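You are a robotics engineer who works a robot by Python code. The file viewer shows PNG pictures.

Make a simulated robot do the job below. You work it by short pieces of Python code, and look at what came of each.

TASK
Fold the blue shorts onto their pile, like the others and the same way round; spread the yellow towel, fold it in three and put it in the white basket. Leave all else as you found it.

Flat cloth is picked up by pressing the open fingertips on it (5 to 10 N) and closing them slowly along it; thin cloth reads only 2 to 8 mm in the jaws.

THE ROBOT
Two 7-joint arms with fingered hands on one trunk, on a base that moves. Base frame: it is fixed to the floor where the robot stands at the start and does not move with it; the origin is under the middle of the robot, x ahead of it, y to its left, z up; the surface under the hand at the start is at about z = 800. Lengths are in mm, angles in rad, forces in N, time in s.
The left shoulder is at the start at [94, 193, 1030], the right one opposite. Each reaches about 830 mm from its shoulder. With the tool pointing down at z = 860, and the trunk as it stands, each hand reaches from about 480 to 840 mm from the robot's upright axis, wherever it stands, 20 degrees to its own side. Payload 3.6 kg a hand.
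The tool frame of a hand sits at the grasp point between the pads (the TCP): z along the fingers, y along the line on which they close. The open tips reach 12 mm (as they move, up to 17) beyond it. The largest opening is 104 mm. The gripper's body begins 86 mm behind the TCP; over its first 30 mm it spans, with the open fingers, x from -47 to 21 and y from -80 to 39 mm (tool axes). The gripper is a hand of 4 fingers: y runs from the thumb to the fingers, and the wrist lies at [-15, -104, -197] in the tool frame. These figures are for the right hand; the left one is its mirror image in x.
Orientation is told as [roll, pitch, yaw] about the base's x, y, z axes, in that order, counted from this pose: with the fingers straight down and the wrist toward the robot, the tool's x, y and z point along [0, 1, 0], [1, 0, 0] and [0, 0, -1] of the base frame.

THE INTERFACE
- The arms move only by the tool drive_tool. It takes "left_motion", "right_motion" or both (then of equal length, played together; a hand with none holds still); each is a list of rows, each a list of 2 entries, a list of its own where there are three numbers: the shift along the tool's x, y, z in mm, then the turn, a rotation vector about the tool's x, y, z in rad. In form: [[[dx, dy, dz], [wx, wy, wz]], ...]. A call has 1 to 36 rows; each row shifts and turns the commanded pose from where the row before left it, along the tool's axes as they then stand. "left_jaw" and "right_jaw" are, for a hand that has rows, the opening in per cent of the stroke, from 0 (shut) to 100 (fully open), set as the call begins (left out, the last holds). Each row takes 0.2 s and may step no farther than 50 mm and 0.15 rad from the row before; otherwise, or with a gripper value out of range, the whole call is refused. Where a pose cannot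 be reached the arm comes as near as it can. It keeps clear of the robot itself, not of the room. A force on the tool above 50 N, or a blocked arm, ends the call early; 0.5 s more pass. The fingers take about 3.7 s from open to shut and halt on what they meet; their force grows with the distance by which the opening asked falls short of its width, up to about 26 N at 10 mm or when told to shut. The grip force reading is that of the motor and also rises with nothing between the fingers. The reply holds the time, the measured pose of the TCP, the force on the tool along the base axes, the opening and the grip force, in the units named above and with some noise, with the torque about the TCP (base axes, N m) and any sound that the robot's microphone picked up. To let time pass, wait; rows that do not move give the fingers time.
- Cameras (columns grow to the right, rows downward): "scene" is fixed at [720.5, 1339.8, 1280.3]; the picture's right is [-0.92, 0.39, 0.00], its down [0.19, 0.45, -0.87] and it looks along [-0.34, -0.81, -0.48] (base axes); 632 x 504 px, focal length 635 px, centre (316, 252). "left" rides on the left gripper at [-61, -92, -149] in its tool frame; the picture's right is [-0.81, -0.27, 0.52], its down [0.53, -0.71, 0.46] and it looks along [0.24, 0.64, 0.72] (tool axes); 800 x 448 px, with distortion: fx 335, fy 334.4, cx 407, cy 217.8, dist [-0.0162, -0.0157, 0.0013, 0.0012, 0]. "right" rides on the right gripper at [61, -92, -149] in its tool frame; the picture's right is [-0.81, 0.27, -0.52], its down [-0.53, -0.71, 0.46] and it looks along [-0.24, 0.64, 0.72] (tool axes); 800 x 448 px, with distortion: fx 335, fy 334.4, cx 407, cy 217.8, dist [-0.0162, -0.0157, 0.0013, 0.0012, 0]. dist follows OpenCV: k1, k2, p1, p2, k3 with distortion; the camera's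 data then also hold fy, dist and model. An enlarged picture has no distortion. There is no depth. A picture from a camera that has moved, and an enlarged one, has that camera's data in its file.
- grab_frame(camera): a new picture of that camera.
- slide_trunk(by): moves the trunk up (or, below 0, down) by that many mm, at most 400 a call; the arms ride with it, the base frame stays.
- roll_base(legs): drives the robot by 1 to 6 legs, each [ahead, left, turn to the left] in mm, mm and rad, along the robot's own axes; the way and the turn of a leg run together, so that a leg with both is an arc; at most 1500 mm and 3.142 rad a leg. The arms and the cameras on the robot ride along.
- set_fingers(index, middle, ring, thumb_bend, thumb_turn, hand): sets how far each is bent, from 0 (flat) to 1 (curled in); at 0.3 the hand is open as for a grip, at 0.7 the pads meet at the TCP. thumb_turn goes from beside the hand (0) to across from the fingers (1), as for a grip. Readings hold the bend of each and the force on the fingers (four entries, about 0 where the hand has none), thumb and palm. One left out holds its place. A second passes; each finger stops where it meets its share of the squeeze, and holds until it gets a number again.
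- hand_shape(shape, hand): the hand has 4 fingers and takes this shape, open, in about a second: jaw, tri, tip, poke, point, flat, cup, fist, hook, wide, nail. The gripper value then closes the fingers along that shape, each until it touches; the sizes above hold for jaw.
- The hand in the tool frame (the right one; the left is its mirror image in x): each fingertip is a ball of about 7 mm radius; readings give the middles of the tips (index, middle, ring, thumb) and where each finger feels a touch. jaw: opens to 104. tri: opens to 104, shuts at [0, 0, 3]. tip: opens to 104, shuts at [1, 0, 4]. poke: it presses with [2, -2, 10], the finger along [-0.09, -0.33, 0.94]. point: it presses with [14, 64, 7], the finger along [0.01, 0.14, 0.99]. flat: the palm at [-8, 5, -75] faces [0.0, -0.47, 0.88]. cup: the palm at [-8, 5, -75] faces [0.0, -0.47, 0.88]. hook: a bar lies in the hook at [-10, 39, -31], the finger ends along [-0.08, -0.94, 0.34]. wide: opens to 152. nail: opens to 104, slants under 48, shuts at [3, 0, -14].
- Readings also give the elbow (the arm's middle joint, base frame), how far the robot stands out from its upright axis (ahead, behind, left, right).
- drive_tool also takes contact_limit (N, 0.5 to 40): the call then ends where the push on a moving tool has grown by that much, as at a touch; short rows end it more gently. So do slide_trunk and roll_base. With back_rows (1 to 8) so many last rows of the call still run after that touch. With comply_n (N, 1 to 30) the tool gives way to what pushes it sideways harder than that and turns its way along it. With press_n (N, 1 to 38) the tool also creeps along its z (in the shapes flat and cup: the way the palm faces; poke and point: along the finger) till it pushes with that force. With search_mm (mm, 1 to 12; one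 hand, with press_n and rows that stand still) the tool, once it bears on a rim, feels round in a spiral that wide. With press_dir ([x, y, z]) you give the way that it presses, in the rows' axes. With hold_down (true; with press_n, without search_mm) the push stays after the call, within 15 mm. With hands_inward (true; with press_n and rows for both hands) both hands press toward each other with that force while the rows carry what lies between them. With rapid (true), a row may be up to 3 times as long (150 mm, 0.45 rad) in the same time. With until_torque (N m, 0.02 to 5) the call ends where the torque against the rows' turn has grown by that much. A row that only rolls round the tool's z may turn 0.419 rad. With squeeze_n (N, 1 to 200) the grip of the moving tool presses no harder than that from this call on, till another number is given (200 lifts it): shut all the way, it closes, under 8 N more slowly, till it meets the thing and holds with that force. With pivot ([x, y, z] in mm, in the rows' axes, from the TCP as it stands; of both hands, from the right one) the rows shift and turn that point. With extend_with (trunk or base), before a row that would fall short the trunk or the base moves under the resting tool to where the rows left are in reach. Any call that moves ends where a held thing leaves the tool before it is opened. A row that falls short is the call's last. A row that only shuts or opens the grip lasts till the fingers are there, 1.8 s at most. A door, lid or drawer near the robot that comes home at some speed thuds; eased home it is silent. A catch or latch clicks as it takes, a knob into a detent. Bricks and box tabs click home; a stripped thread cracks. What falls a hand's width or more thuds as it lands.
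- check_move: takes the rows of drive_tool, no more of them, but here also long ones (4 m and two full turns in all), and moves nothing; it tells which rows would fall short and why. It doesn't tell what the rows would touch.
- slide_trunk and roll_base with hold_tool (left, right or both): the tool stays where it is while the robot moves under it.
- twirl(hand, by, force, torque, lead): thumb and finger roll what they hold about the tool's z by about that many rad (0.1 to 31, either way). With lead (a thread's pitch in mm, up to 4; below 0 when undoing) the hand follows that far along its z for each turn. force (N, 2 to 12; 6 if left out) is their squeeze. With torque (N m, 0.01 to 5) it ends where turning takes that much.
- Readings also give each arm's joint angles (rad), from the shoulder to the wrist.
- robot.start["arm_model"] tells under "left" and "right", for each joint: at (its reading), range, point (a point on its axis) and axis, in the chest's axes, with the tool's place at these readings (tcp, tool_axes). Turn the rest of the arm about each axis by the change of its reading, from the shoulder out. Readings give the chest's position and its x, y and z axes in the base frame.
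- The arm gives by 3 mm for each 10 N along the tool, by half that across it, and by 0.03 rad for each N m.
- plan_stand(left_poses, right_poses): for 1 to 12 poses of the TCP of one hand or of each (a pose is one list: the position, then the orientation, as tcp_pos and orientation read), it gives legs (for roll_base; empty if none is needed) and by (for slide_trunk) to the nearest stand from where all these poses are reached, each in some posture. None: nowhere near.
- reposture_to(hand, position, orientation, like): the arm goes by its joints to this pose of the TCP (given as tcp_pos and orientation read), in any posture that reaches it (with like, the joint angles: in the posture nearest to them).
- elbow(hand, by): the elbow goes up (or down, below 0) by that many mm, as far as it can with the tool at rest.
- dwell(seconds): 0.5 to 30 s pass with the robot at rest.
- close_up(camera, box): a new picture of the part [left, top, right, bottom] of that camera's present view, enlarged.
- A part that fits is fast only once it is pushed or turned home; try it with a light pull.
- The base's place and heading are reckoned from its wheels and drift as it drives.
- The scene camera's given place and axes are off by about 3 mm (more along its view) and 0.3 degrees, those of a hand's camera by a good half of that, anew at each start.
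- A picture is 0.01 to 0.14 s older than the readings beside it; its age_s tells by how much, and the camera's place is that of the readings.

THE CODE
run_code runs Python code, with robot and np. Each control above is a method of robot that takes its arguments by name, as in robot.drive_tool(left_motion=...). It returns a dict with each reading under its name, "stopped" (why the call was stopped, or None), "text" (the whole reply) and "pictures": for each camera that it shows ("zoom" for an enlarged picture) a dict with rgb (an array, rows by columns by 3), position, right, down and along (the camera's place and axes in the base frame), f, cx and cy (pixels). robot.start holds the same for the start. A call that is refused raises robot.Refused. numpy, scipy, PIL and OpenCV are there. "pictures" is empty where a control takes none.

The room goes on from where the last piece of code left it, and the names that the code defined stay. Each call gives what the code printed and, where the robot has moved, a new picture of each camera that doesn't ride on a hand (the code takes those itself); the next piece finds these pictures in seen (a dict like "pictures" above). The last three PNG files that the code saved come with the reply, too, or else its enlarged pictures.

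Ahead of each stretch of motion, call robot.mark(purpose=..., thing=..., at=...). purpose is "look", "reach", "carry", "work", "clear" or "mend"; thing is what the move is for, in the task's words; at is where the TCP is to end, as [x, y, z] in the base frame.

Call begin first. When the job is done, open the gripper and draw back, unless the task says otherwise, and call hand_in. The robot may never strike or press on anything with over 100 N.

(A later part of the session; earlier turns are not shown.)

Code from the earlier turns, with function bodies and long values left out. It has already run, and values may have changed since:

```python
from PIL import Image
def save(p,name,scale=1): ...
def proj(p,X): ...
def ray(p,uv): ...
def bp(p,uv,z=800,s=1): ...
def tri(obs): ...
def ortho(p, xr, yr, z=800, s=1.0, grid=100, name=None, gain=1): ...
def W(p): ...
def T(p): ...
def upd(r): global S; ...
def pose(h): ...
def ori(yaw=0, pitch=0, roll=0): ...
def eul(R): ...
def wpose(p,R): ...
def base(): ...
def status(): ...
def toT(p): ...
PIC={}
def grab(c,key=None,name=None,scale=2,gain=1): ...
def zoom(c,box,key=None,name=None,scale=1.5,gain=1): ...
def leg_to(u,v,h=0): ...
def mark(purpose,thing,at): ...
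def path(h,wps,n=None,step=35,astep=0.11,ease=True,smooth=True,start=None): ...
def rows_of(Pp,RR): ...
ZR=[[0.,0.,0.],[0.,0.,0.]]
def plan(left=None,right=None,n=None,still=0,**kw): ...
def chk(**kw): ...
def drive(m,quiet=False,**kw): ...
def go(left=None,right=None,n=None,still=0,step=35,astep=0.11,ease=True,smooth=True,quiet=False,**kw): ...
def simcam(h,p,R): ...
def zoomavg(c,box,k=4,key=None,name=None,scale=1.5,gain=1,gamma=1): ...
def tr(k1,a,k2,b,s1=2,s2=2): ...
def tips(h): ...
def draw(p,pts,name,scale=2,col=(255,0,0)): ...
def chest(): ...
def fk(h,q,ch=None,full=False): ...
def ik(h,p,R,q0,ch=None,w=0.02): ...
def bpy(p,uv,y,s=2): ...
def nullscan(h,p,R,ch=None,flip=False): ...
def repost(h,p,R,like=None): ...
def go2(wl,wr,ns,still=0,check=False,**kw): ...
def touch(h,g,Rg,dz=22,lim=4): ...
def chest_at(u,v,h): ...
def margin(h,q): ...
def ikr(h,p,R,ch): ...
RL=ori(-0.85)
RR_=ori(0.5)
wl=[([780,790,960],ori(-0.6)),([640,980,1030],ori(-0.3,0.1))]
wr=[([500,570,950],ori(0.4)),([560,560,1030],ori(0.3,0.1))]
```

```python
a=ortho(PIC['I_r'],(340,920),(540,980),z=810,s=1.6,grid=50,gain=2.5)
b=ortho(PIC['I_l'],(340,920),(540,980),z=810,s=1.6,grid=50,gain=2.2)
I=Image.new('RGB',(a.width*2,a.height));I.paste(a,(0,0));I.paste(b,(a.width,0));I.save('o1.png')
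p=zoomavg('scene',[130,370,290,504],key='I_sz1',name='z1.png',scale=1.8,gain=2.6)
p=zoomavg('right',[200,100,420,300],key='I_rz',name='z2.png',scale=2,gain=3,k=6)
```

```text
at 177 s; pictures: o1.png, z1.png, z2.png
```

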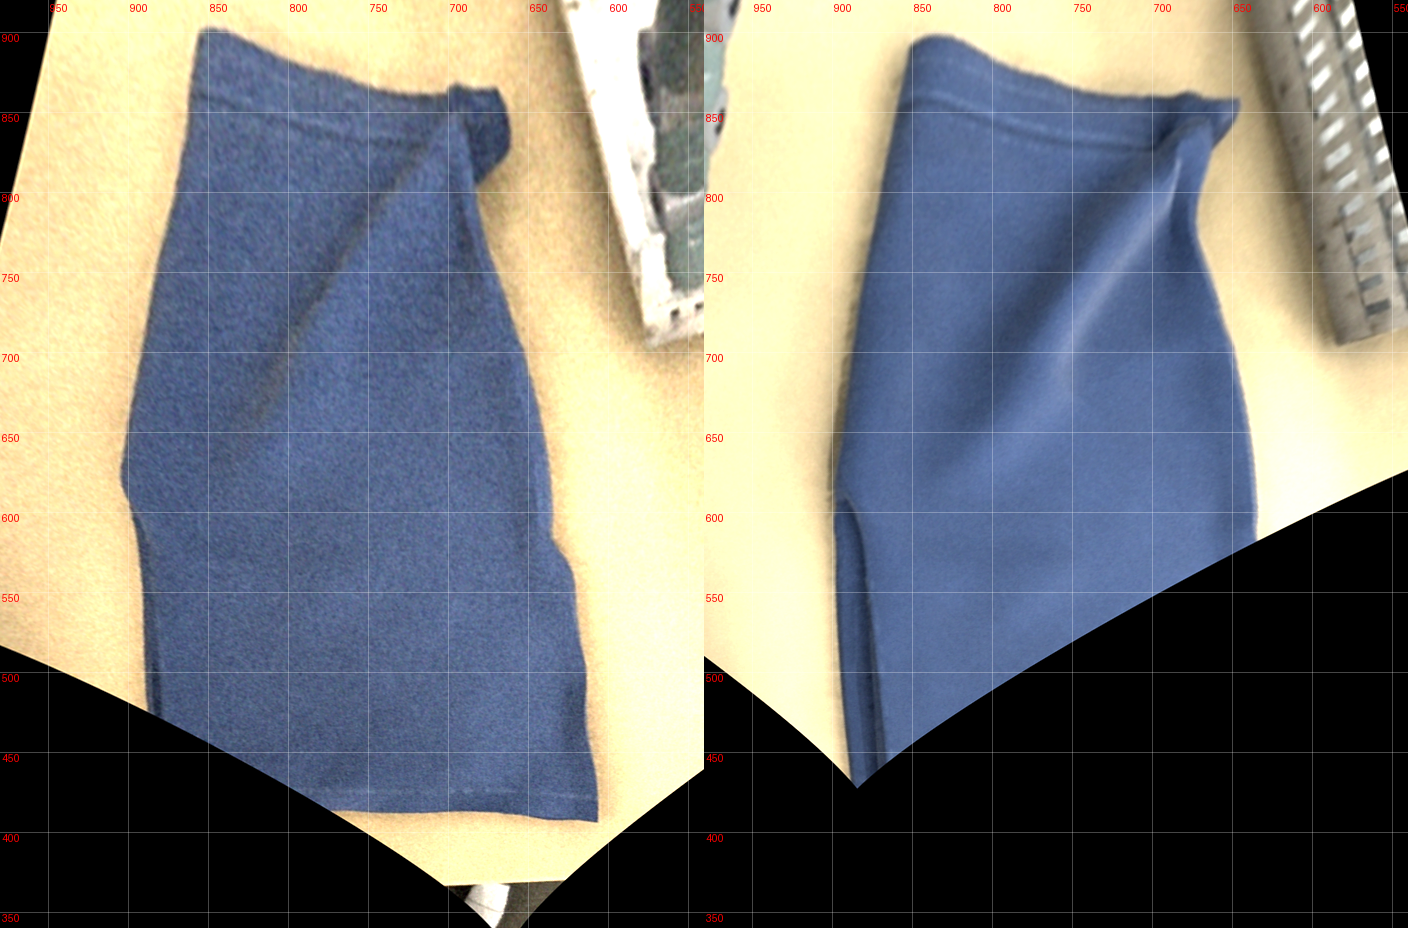

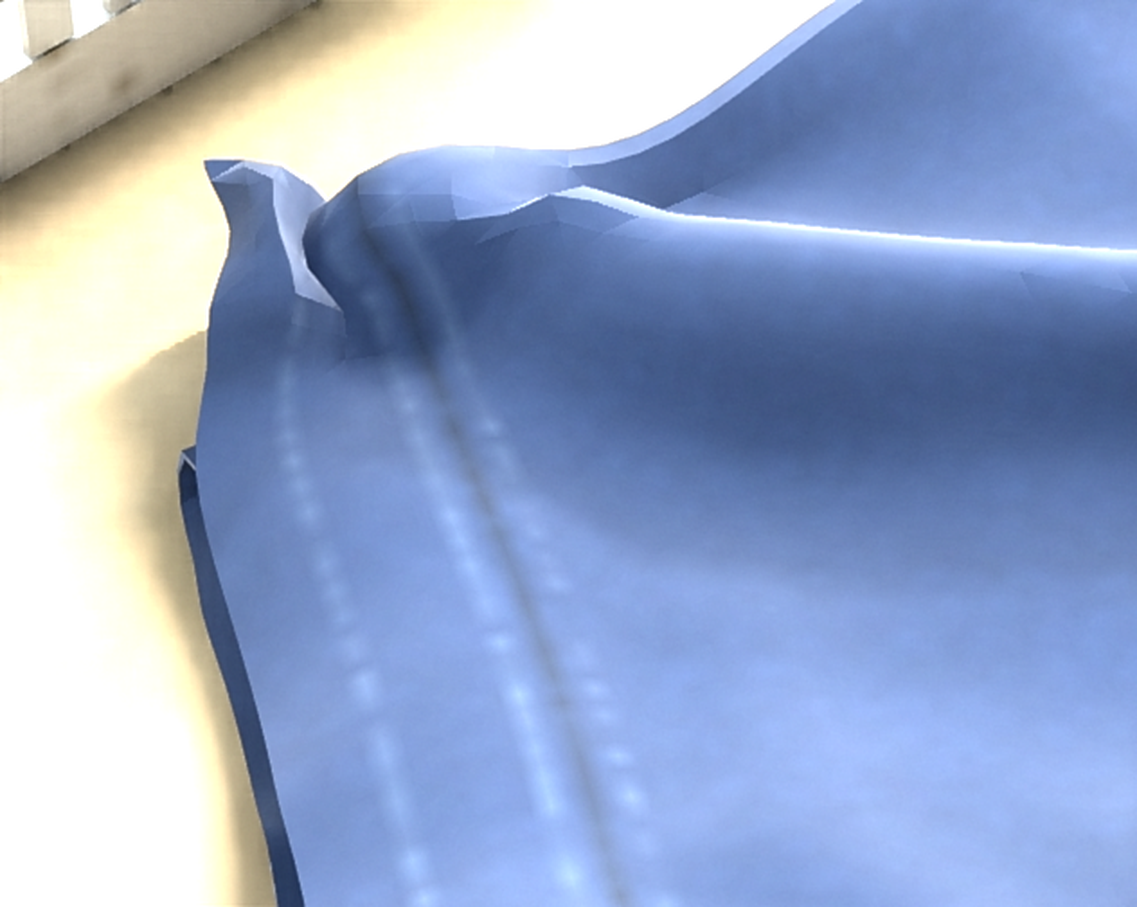

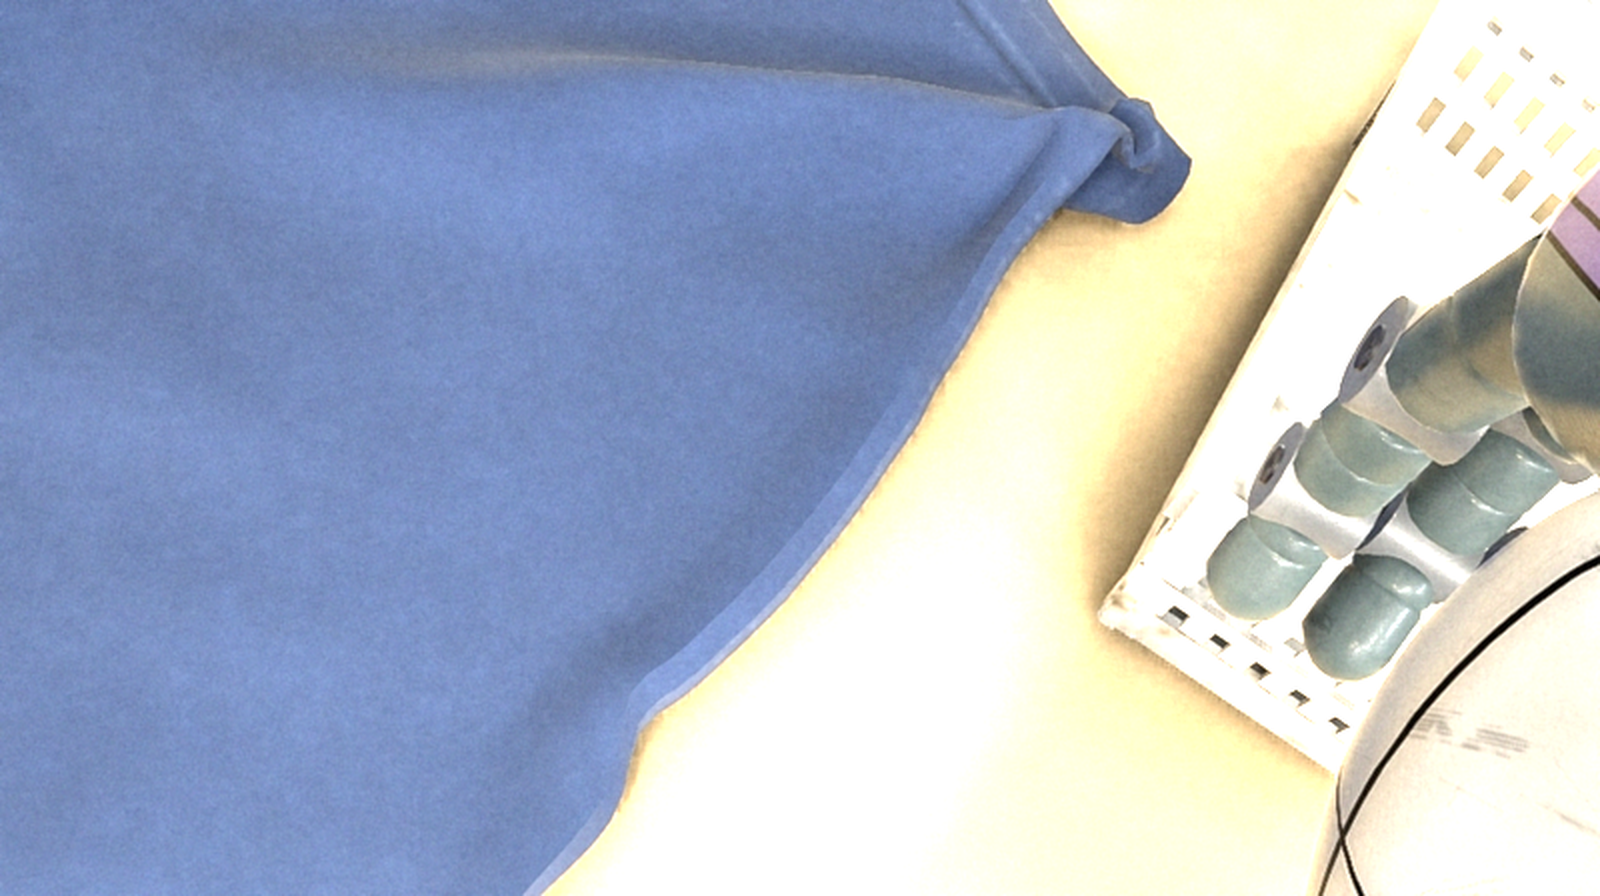

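```python
status()
grab('scene','J_s','J_s.png',gain=1.8)
grab('left','J_l','J_l.png',gain=2.2)
grab('right','J_r','J_r.png',gain=2.5)
```

```text
t 176.9 stopped None base [ 1.24616e+02  9.55376e+02 -3.39000e-01] trunk [-336.0, 200.0]
left [ 639.7  979.4 1029.5] rpy [ 0.     0.098 -0.302] F [ 0.5  0.1 -0.2] w 31.4 gf 0.0 ff [0.1, 0.0, 0.1, 0.0, 0.0, 0.0] elb [ 534. 1273. 1101.] q [ 2.04  0.97 -0.97  2.15  1.29 -1.81  1.07]
right [ 559.9  559.6 1030.3] rpy [0.002 0.101 0.301] F [-0.  -0.1 -0.2] w 61.8 gf 0.1 ff [0.1, 0.1, 0.0, 0.0, 0.0, 0.0] elb [ 250.  456. 1079.] q [ 1.92  0.93 -0.82  1.72  1.47 -1.61  0.08]
at 177 s; pictures: J_s.png, J_l.png, J_r.png
```

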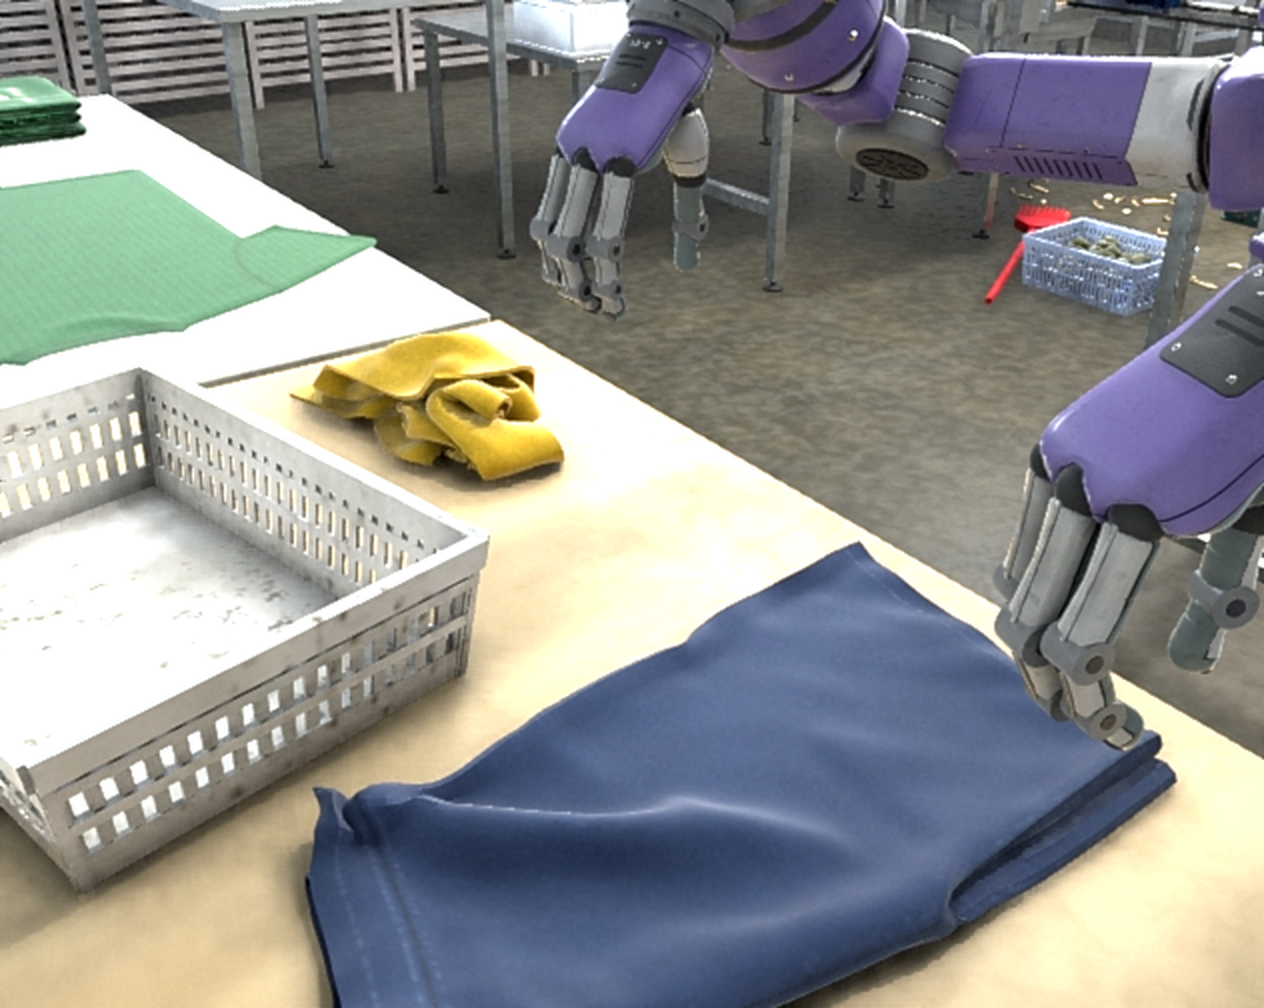

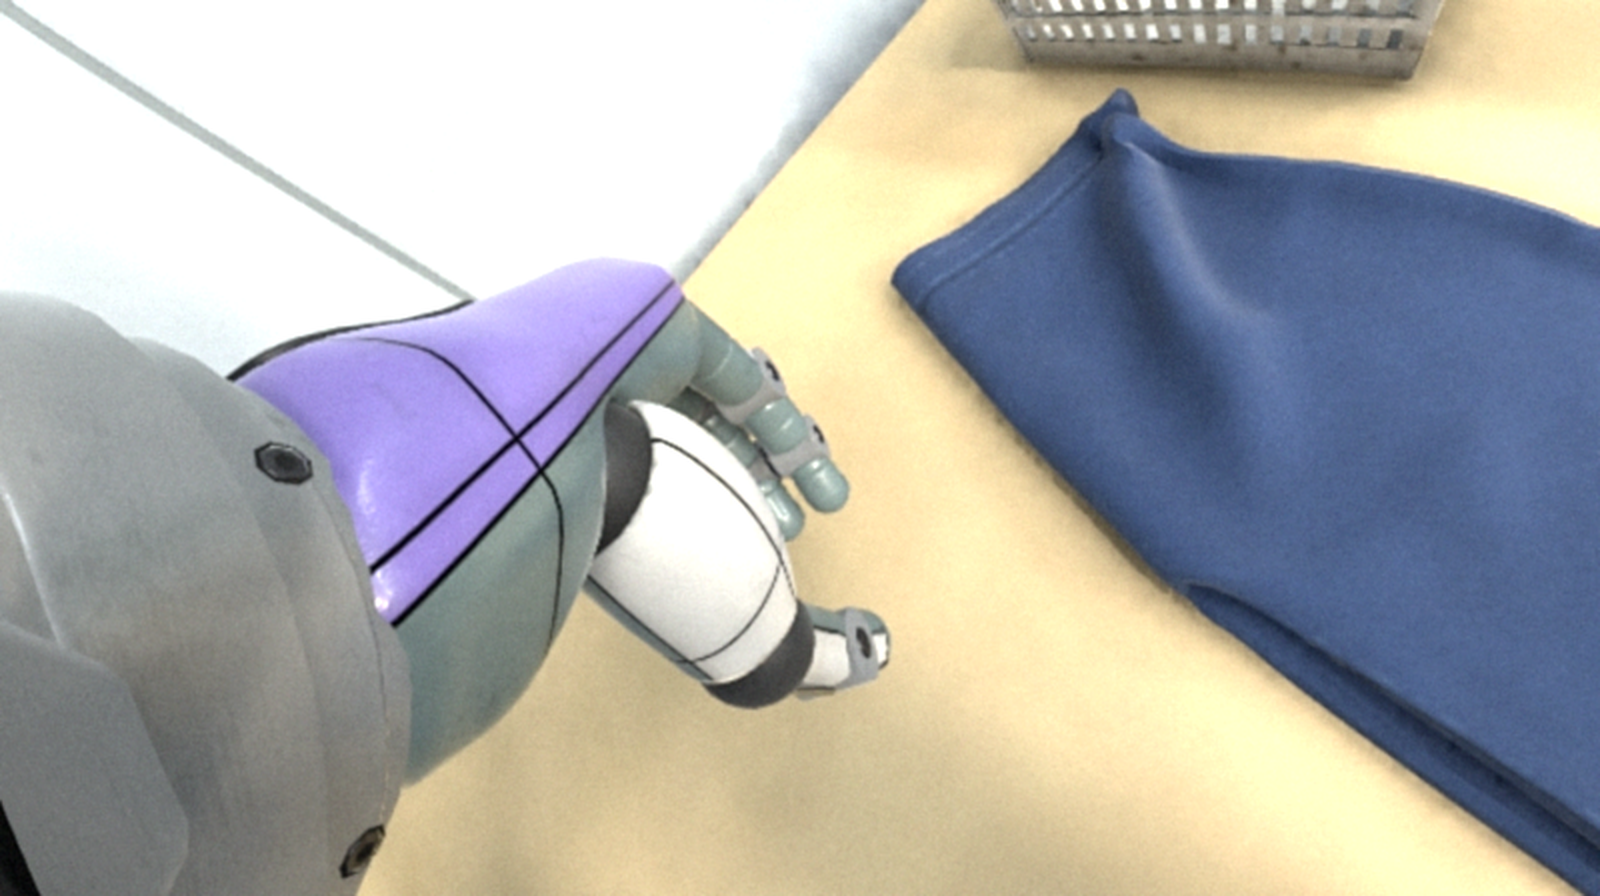

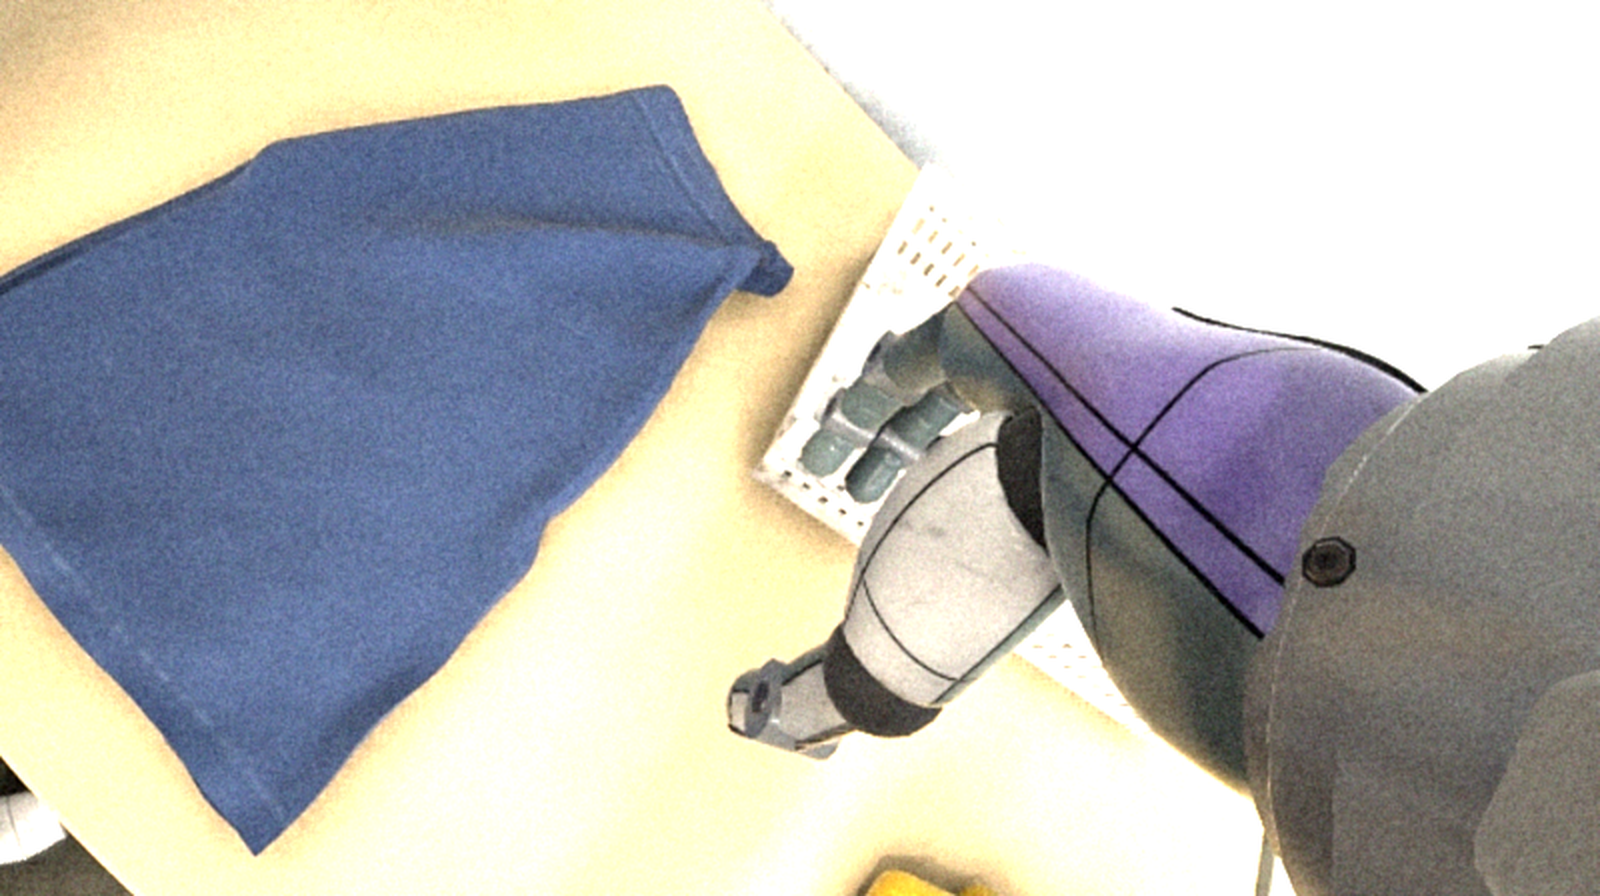

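```python
a=ortho(PIC['J_s'],(350,1000),(500,1000),z=812,s=1.3,gain=1.8)
b=ortho(PIC['J_l'],(350,1000),(500,1000),z=812,s=1.3,gain=2.2)
c=ortho(PIC['J_r'],(350,1000),(500,1000),z=812,s=1.3,gain=2.5)
I=Image.new('RGB',(a.width*3,a.height));[I.paste(x,(i*a.width,0)) for i,x in enumerate((a,b,c))];I.save('o.png')
zoomavg('scene',[120,350,330,504],key='Jz',name='Jz.png',gain=2.2)
save(dict(PIC['pile'],rgb=np.clip(PIC['pile']['rgb']*2.0,0,255).astype('uint8')),'pile.png',2)
```

```text
at 177 s; pictures: o.png, Jz.png, pile.png
```

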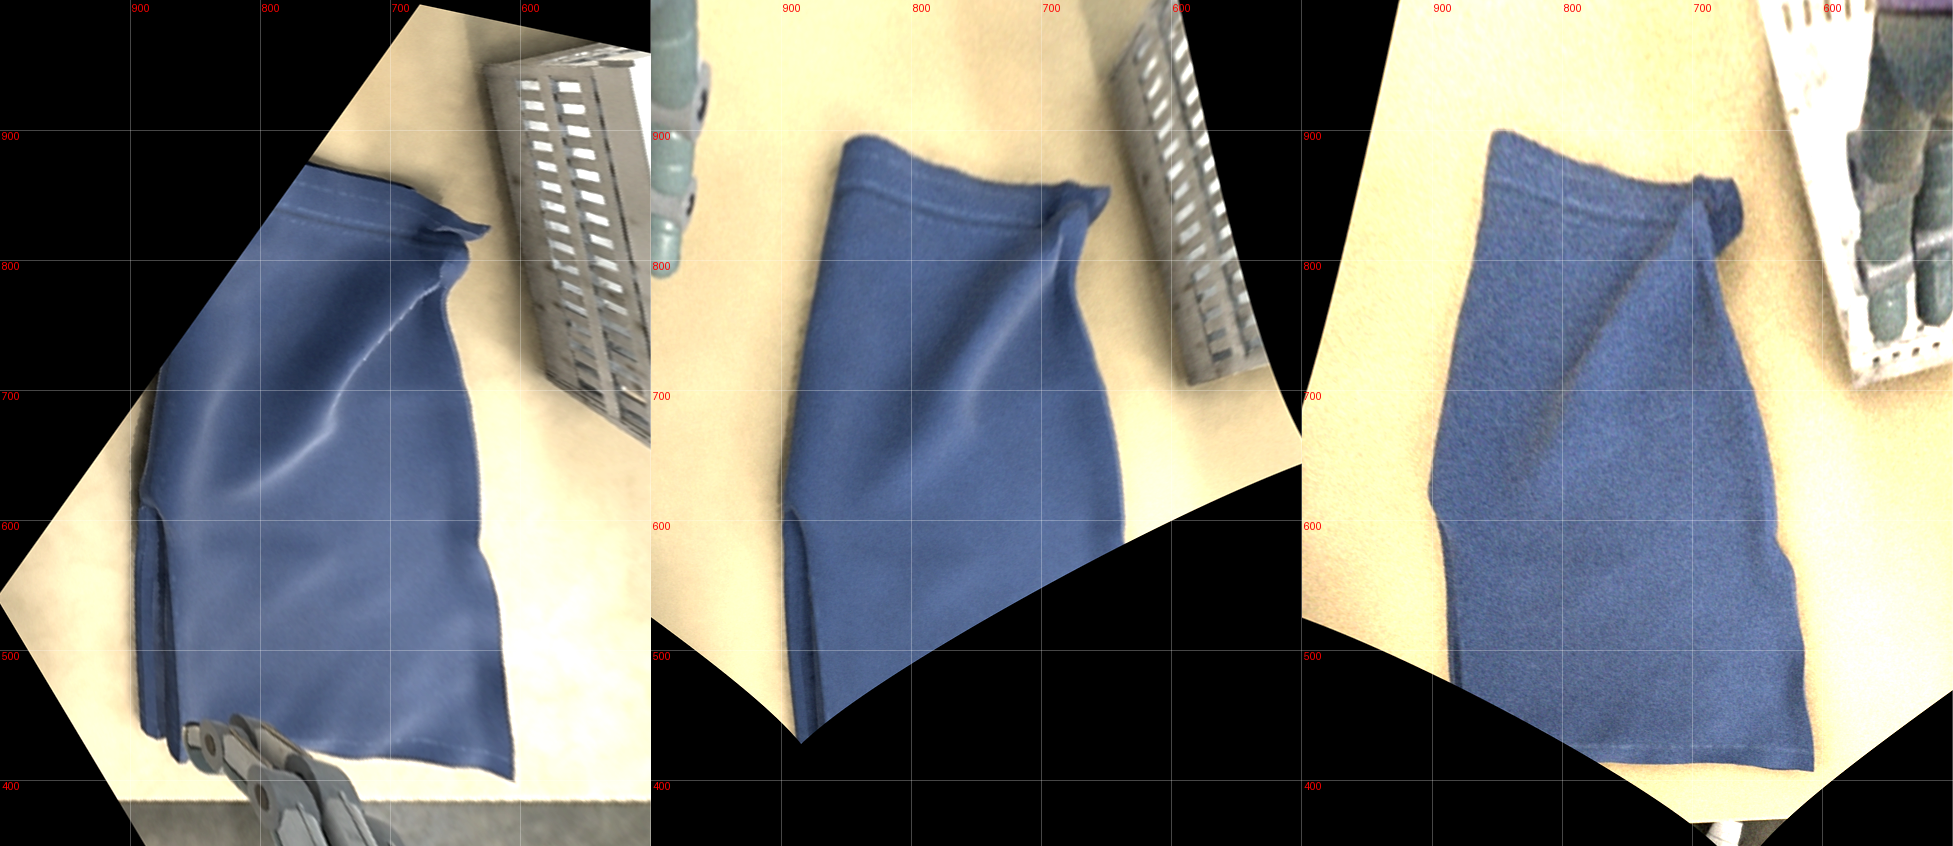

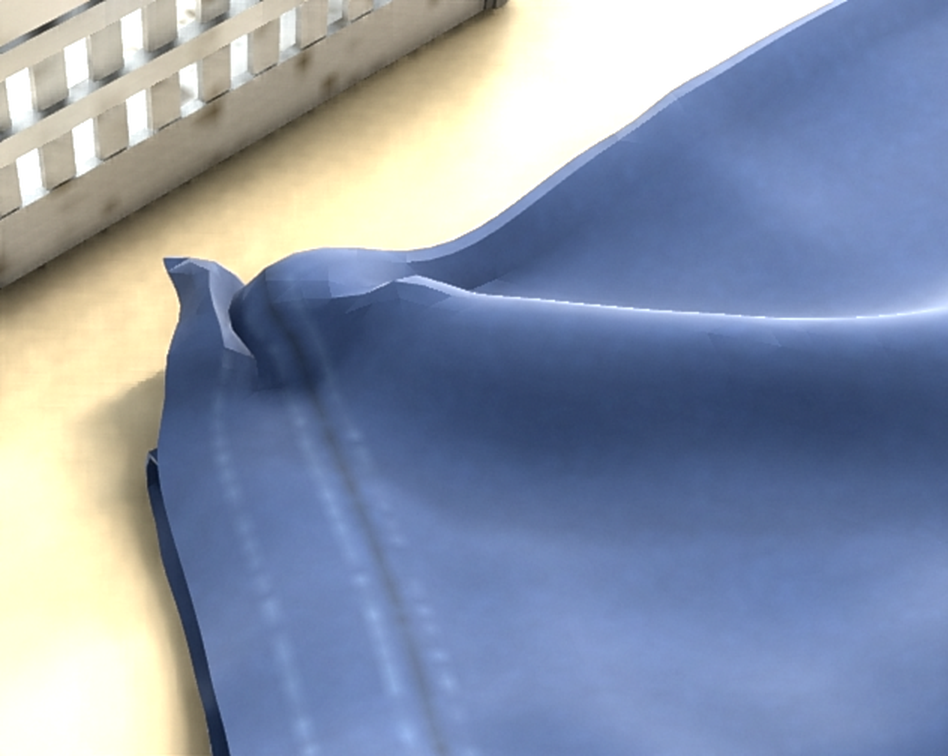

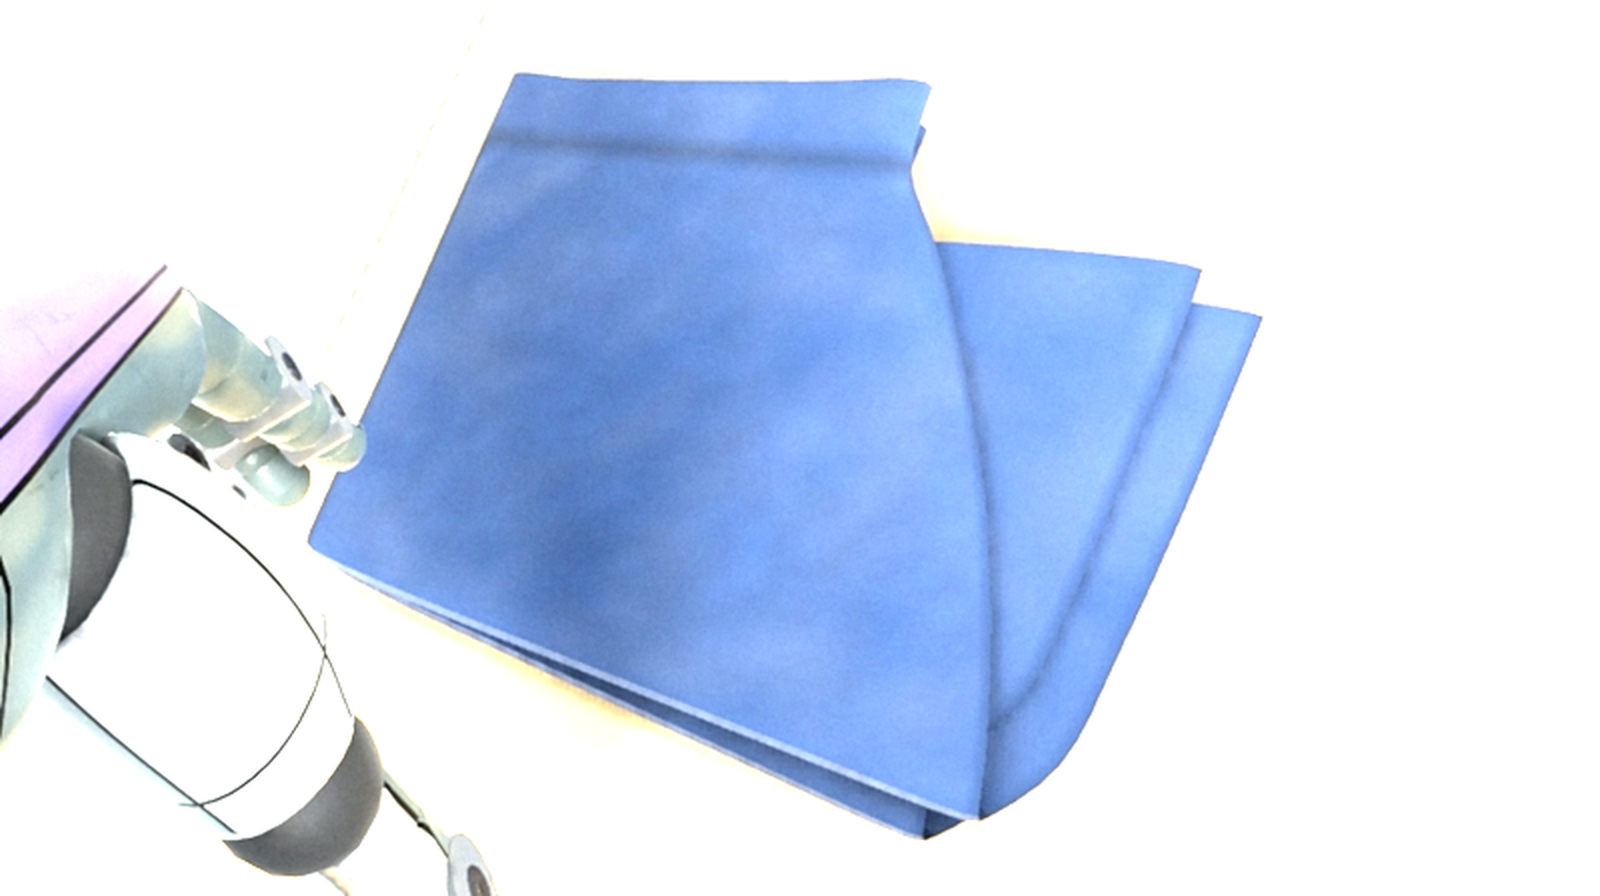

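```python
s=948/PIC['Jz']['rgb'].shape[1];print(s)
for z in (803,806,810): print('lower corner',np.round(bp(PIC['Jz'],(149,457),z=z,s=s)),np.round(bp(PIC['Jz'],(215,750),z=z,s=s)))
print('upper tip',tr('Jz',(165,260),'J_r',(792,268),s1=s),tr('Jz',(165,260),'J_l',(1122,90),s1=s))
print('bump',tr('Jz',(320,250),'J_r',(748,258),s1=s),tr('Jz',(320,250),'J_l',(1122,120),s1=s))
print('fold end',tr('J_l',(895,275),'J_r',(668,88)))
print('crotch',tr('J_l',(1180,587),'J_s',(950,905)))
zoomavg('right',[320,30,420,160],key='Jzr',name='Jzr.png',gain=2.6,k=6)
zoomavg('left',[430,30,630,200],key='Jzl',name='Jzl.png',gain=2.4,k=6)
```

```text
1.5
lower corner [852. 672. 803.] [873. 755. 803.]
lower corner [853. 675. 806.] [874. 757. 806.]
lower corner [854. 679. 810.] [875. 761. 810.]
upper tip ([835.0, 662.0, 842.0], 4.4) ([836.0, 662.0, 838.0], 5.8)
bump ([806.0, 685.0, 846.0], 5.6) ([811.0, 690.0, 849.0], 5.5)
fold end ([889.0, 846.0, 818.0], 1.3)
crotch ([612.0, 891.0, 819.0], 6.3)
at 177 s; pictures: Jzr.png, Jzl.png
```

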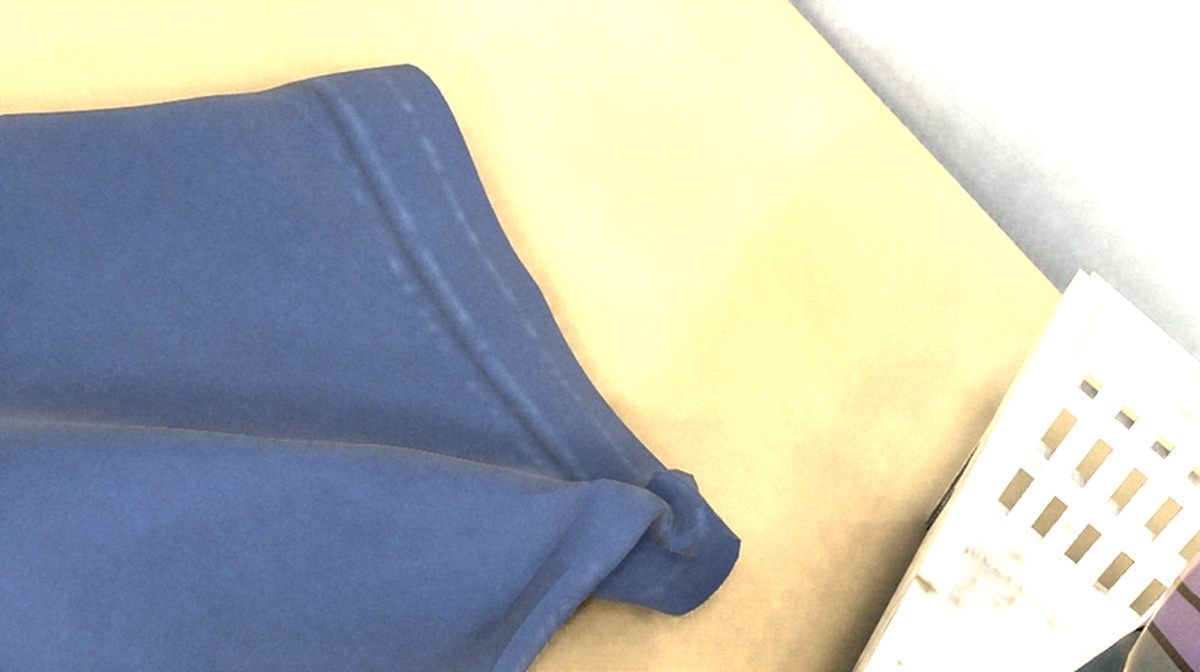

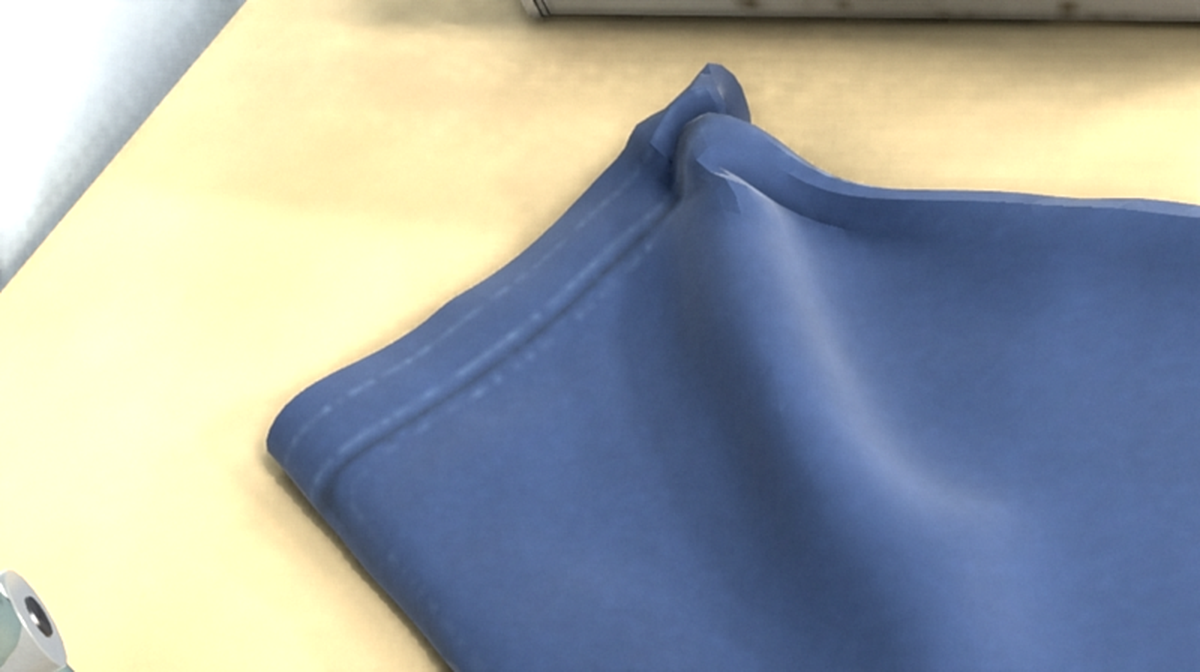

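```python
Rg=ori(0.15,-0.02,0);g=np.array([805,702,826.])
mark('mend','blue shorts',g)
r=go2(None,[((740,690,930),ori(0.2,0.02)),(g+[4,0,40],Rg),(g,Rg)],[6,4,3],right_jaw=53)
touch('right',g,Rg,dz=20,lim=4)
print(np.round(tips('right')))
zoomavg('scene',[120,330,330,490],key='Kz',name='Kz.png',gain=2.2,k=2)
```

```text
too fast 53.524249165012456 0.02335804291831945
Traceback (most recent call last):
  File "code75", line 4, in <module>
    touch('right',g,Rg,dz=20,lim=4)
    ~~~~~^^^^^^^^^^^^^^^^^^^^^^^^^^
  File "code49", line 7, in touch
    go(step=4,contact_limit=lim,ease=False,quiet=True,**kw);print('touch',np.round(pose(h)[0],1),np.round(T(S[h+'_ft_force']),1))
    ~~^^^^^^^^^^^^^^^^^^^^^^^^^^^^^^^^^^^^^^^^^^^^^^^^^^^^^
  File "code7", line 40, in go
    return drive(plan(left,right,n,still,step=step,astep=astep,ease=ease,smooth=smooth),quiet,**kw)
  File "code7", line 34, in drive
    r=upd(robot.drive_tool(**m,**kw))
          ~~~~~~~~~~~~~~~~^^^^^^^^^^
Refused: the rows must be a list of 1 to 36 entries
at 177 s; pictures: none, as the robot has not moved
```

```python
def G(wl,wr,ns,**kw):
    r=go2(wl,wr,ns,**kw)
    if r is None: raise RuntimeError('not run')
    return r
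r=G(None,[((740,690,930),ori(0.2,0.02)),(g+[4,0,40],Rg),(g,Rg)],[8,4,3],right_jaw=53)
touch('right',g,Rg,dz=20,lim=4)
print(np.round(tips('right')))
zoomavg('scene',[120,330,330,490],key='Kz',name='Kz.png',gain=2.2,k=2)
```

```text
t 180.3 stopped None base [ 1.24616e+02  9.55376e+02 -3.39000e-01] trunk [-336.0, 200.0]
left [ 640.   980.  1029.6] rpy [ 0.     0.099 -0.303] F [0.2 0.1 0.1] w 31.4 gf 0.1 ff [0.0, 0.0, 0.1, 0.1, 0.0, 0.0] elb [ 534. 1274. 1101.] q [ 2.04  0.97 -0.97  2.15  1.29 -1.81  1.07]
right [805.  701.8 825.9] rpy [-0.005 -0.025  0.153] F [ 0.3 -0.1  0.1] w 54.4 gf 0.0 ff [0.1, 0.0, 0.1, 0.0, 0.0, 0.1] elb [ 413.  628. 1014.] q [ 1.8   0.14 -1.08  0.83  0.97 -0.98  0.1 ]
["stopped in row 5 (right hand): the force on the tool changed by as much as was asked; the commanded pose now lies on the row's line, as far along as the tool got"]
touch [805.7 701.9 816.6] [ 0.2 -0.3  1.6]
[[838. 712. 813.]
 [840. 696. 814.]
 [844. 681. 818.]
 [771. 697. 813.]]
at 182 s; pictures: scene, Kz.png
```

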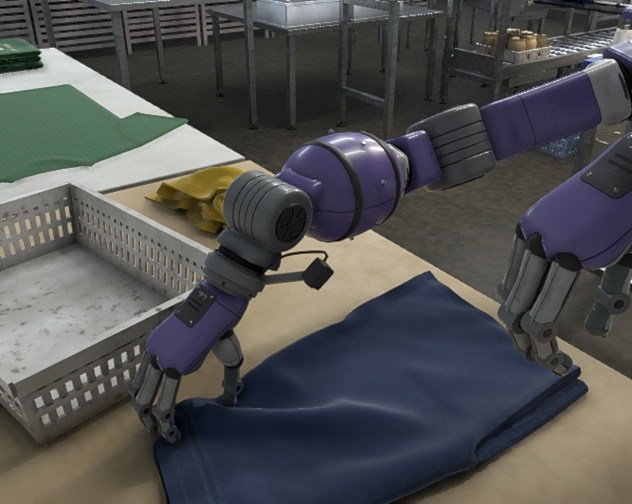

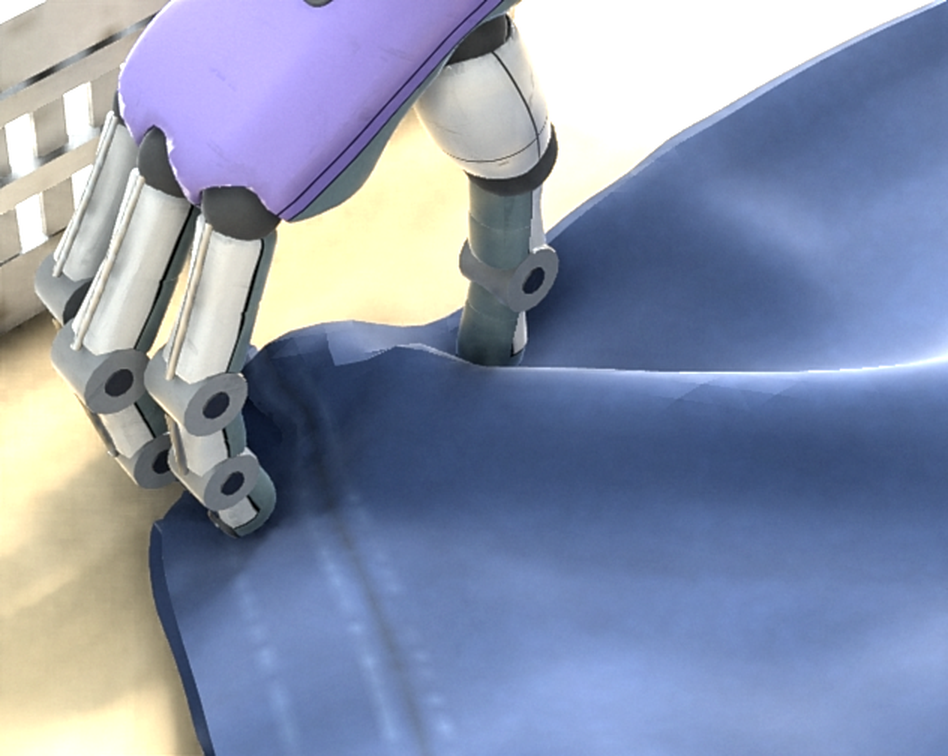

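```python
mark('mend','blue shorts',[826,705,816])
drive({'right_motion':[ZR]*2},press_n=5,quiet=True)
drive({'right_motion':[[[0.4,2.6,0],[0,0,0]]]*8+[ZR]},right_jaw=95,press_n=5)
print(np.round(tips('right')))
zoomavg('scene',[100,330,310,490],key='Kz',name='Kz.png',gain=2.2,k=2)
grab('right','K_r','K_r.png',gain=2.5)
```

```text
t 184.5 stopped None base [ 1.24616e+02  9.55376e+02 -3.39000e-01] trunk [-336.0, 201.0]
left [ 639.5  980.2 1029.7] rpy [ 0.     0.099 -0.303] F [0.2 0.1 0. ] w 31.4 gf 0.0 ff [0.0, 0.0, 0.1, 0.0, 0.1, 0.0] elb [ 534. 1274. 1101.] q [ 2.04  0.97 -0.97  2.15  1.29 -1.81  1.07]
right [824.7 708.8 813. ] rpy [ 0.002 -0.01   0.146] F [-1.8 -0.5  4.6] w 90.3 gf 0.1 ff [0.0, 0.0, 0.0, 0.1, 0.1, 0.0] elb [ 433.  675. 1031.] q [ 1.85 -0.02 -1.05  0.49  1.02 -0.9  -0.06]
[[879. 723. 811.]
 [883. 705. 809.]
 [885. 691. 812.]
 [772. 701. 811.]]
at 185 s; pictures: scene, Kz.png, K_r.png
```

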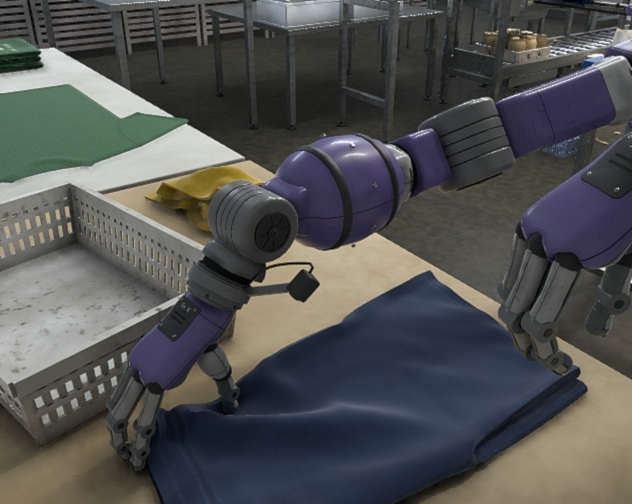

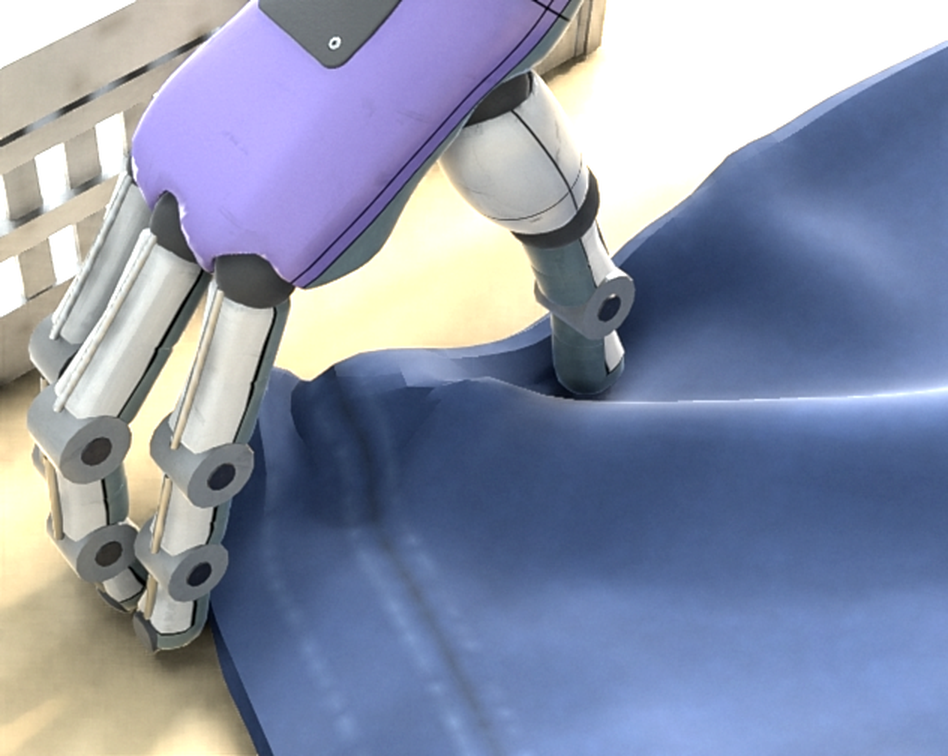

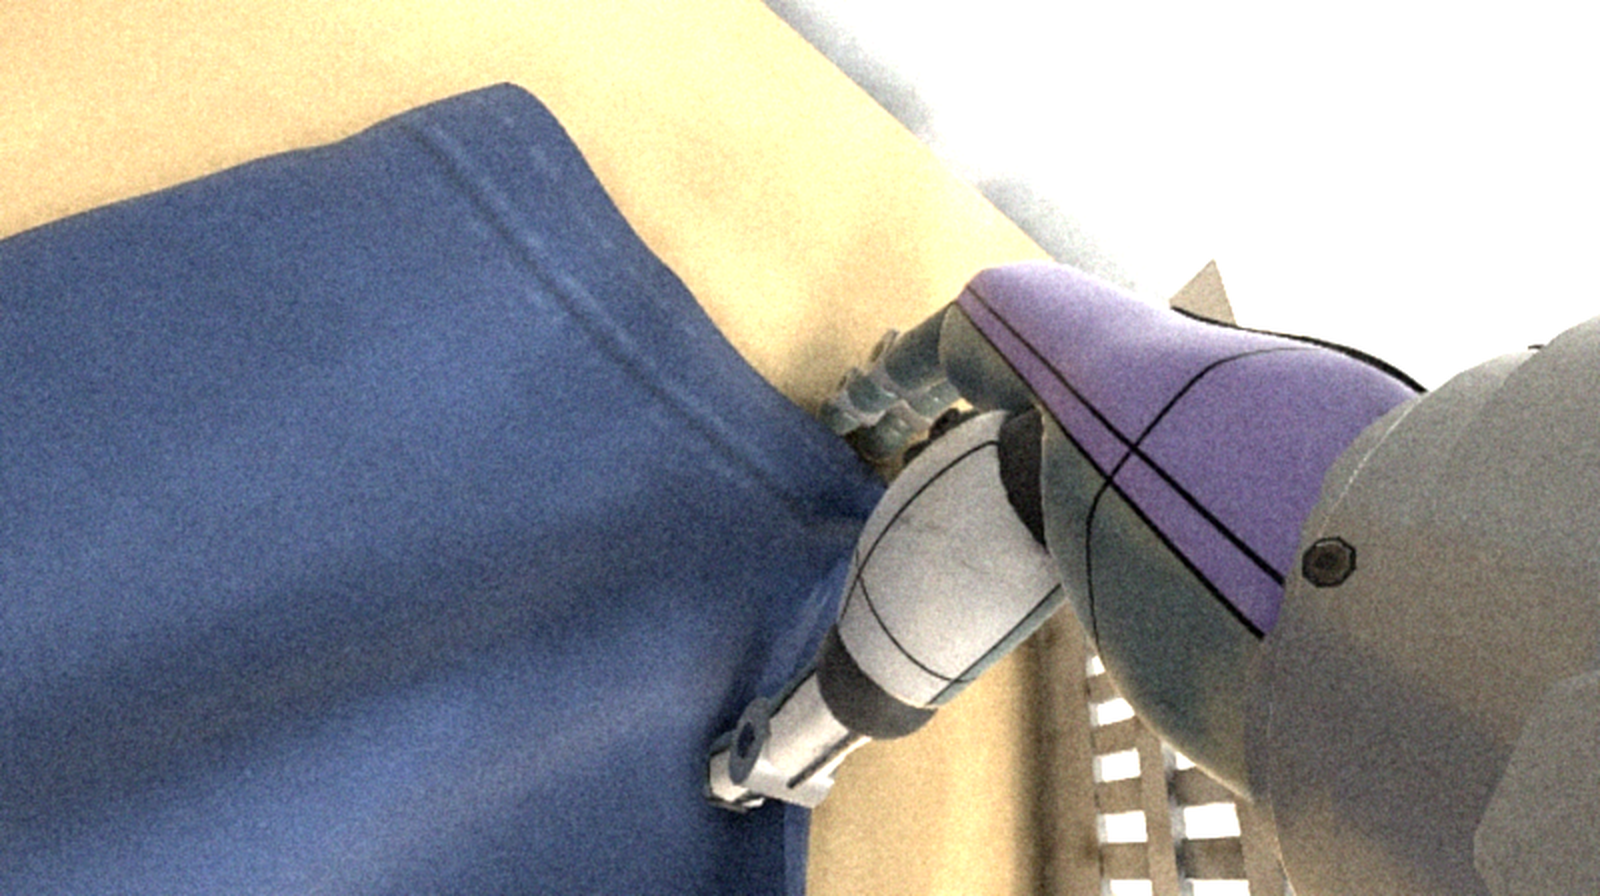

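```python
mark('clear','blue shorts',[740,660,940])
p,R=pose('right')
r=G(None,[(p+[-3,0,45],R),((770,670,950),ori(0.15,0.1))],[3,5],right_jaw=90)
zoomavg('scene',[100,330,310,490],key='Kz',name='Kz.png',gain=2.2,k=3)
grab('right','K_r','K_r.png',gain=2.5)
zoomavg('left',[430,30,630,200],key='Kzl',name='Kzl.png',gain=2.4,k=6)
```

```text
t 187.3 stopped None base [ 1.24616e+02  9.55376e+02 -3.39000e-01] trunk [-336.0, 201.0]
left [ 640.   980.2 1029.5] rpy [ 0.     0.099 -0.303] F [0.2 0.1 0. ] w 31.4 gf 0.1 ff [0.0, 0.0, 0.1, 0.1, 0.0, 0.1] elb [ 534. 1274. 1101.] q [ 2.04  0.97 -0.97  2.15  1.29 -1.81  1.07]
right [769.7 669.2 946.7] rpy [-0.002  0.094  0.15 ] F [ 0.3 -0.2  0. ] w 94.0 gf 0.1 ff [0.0, 0.0, 0.0, 0.0, 0.0, 0.1] elb [ 413.  600. 1071.] q [ 1.98  0.22 -0.98  0.94  1.05 -1.35  0.09]
at 187 s; pictures: scene, Kz.png, K_r.png, Kzl.png
```

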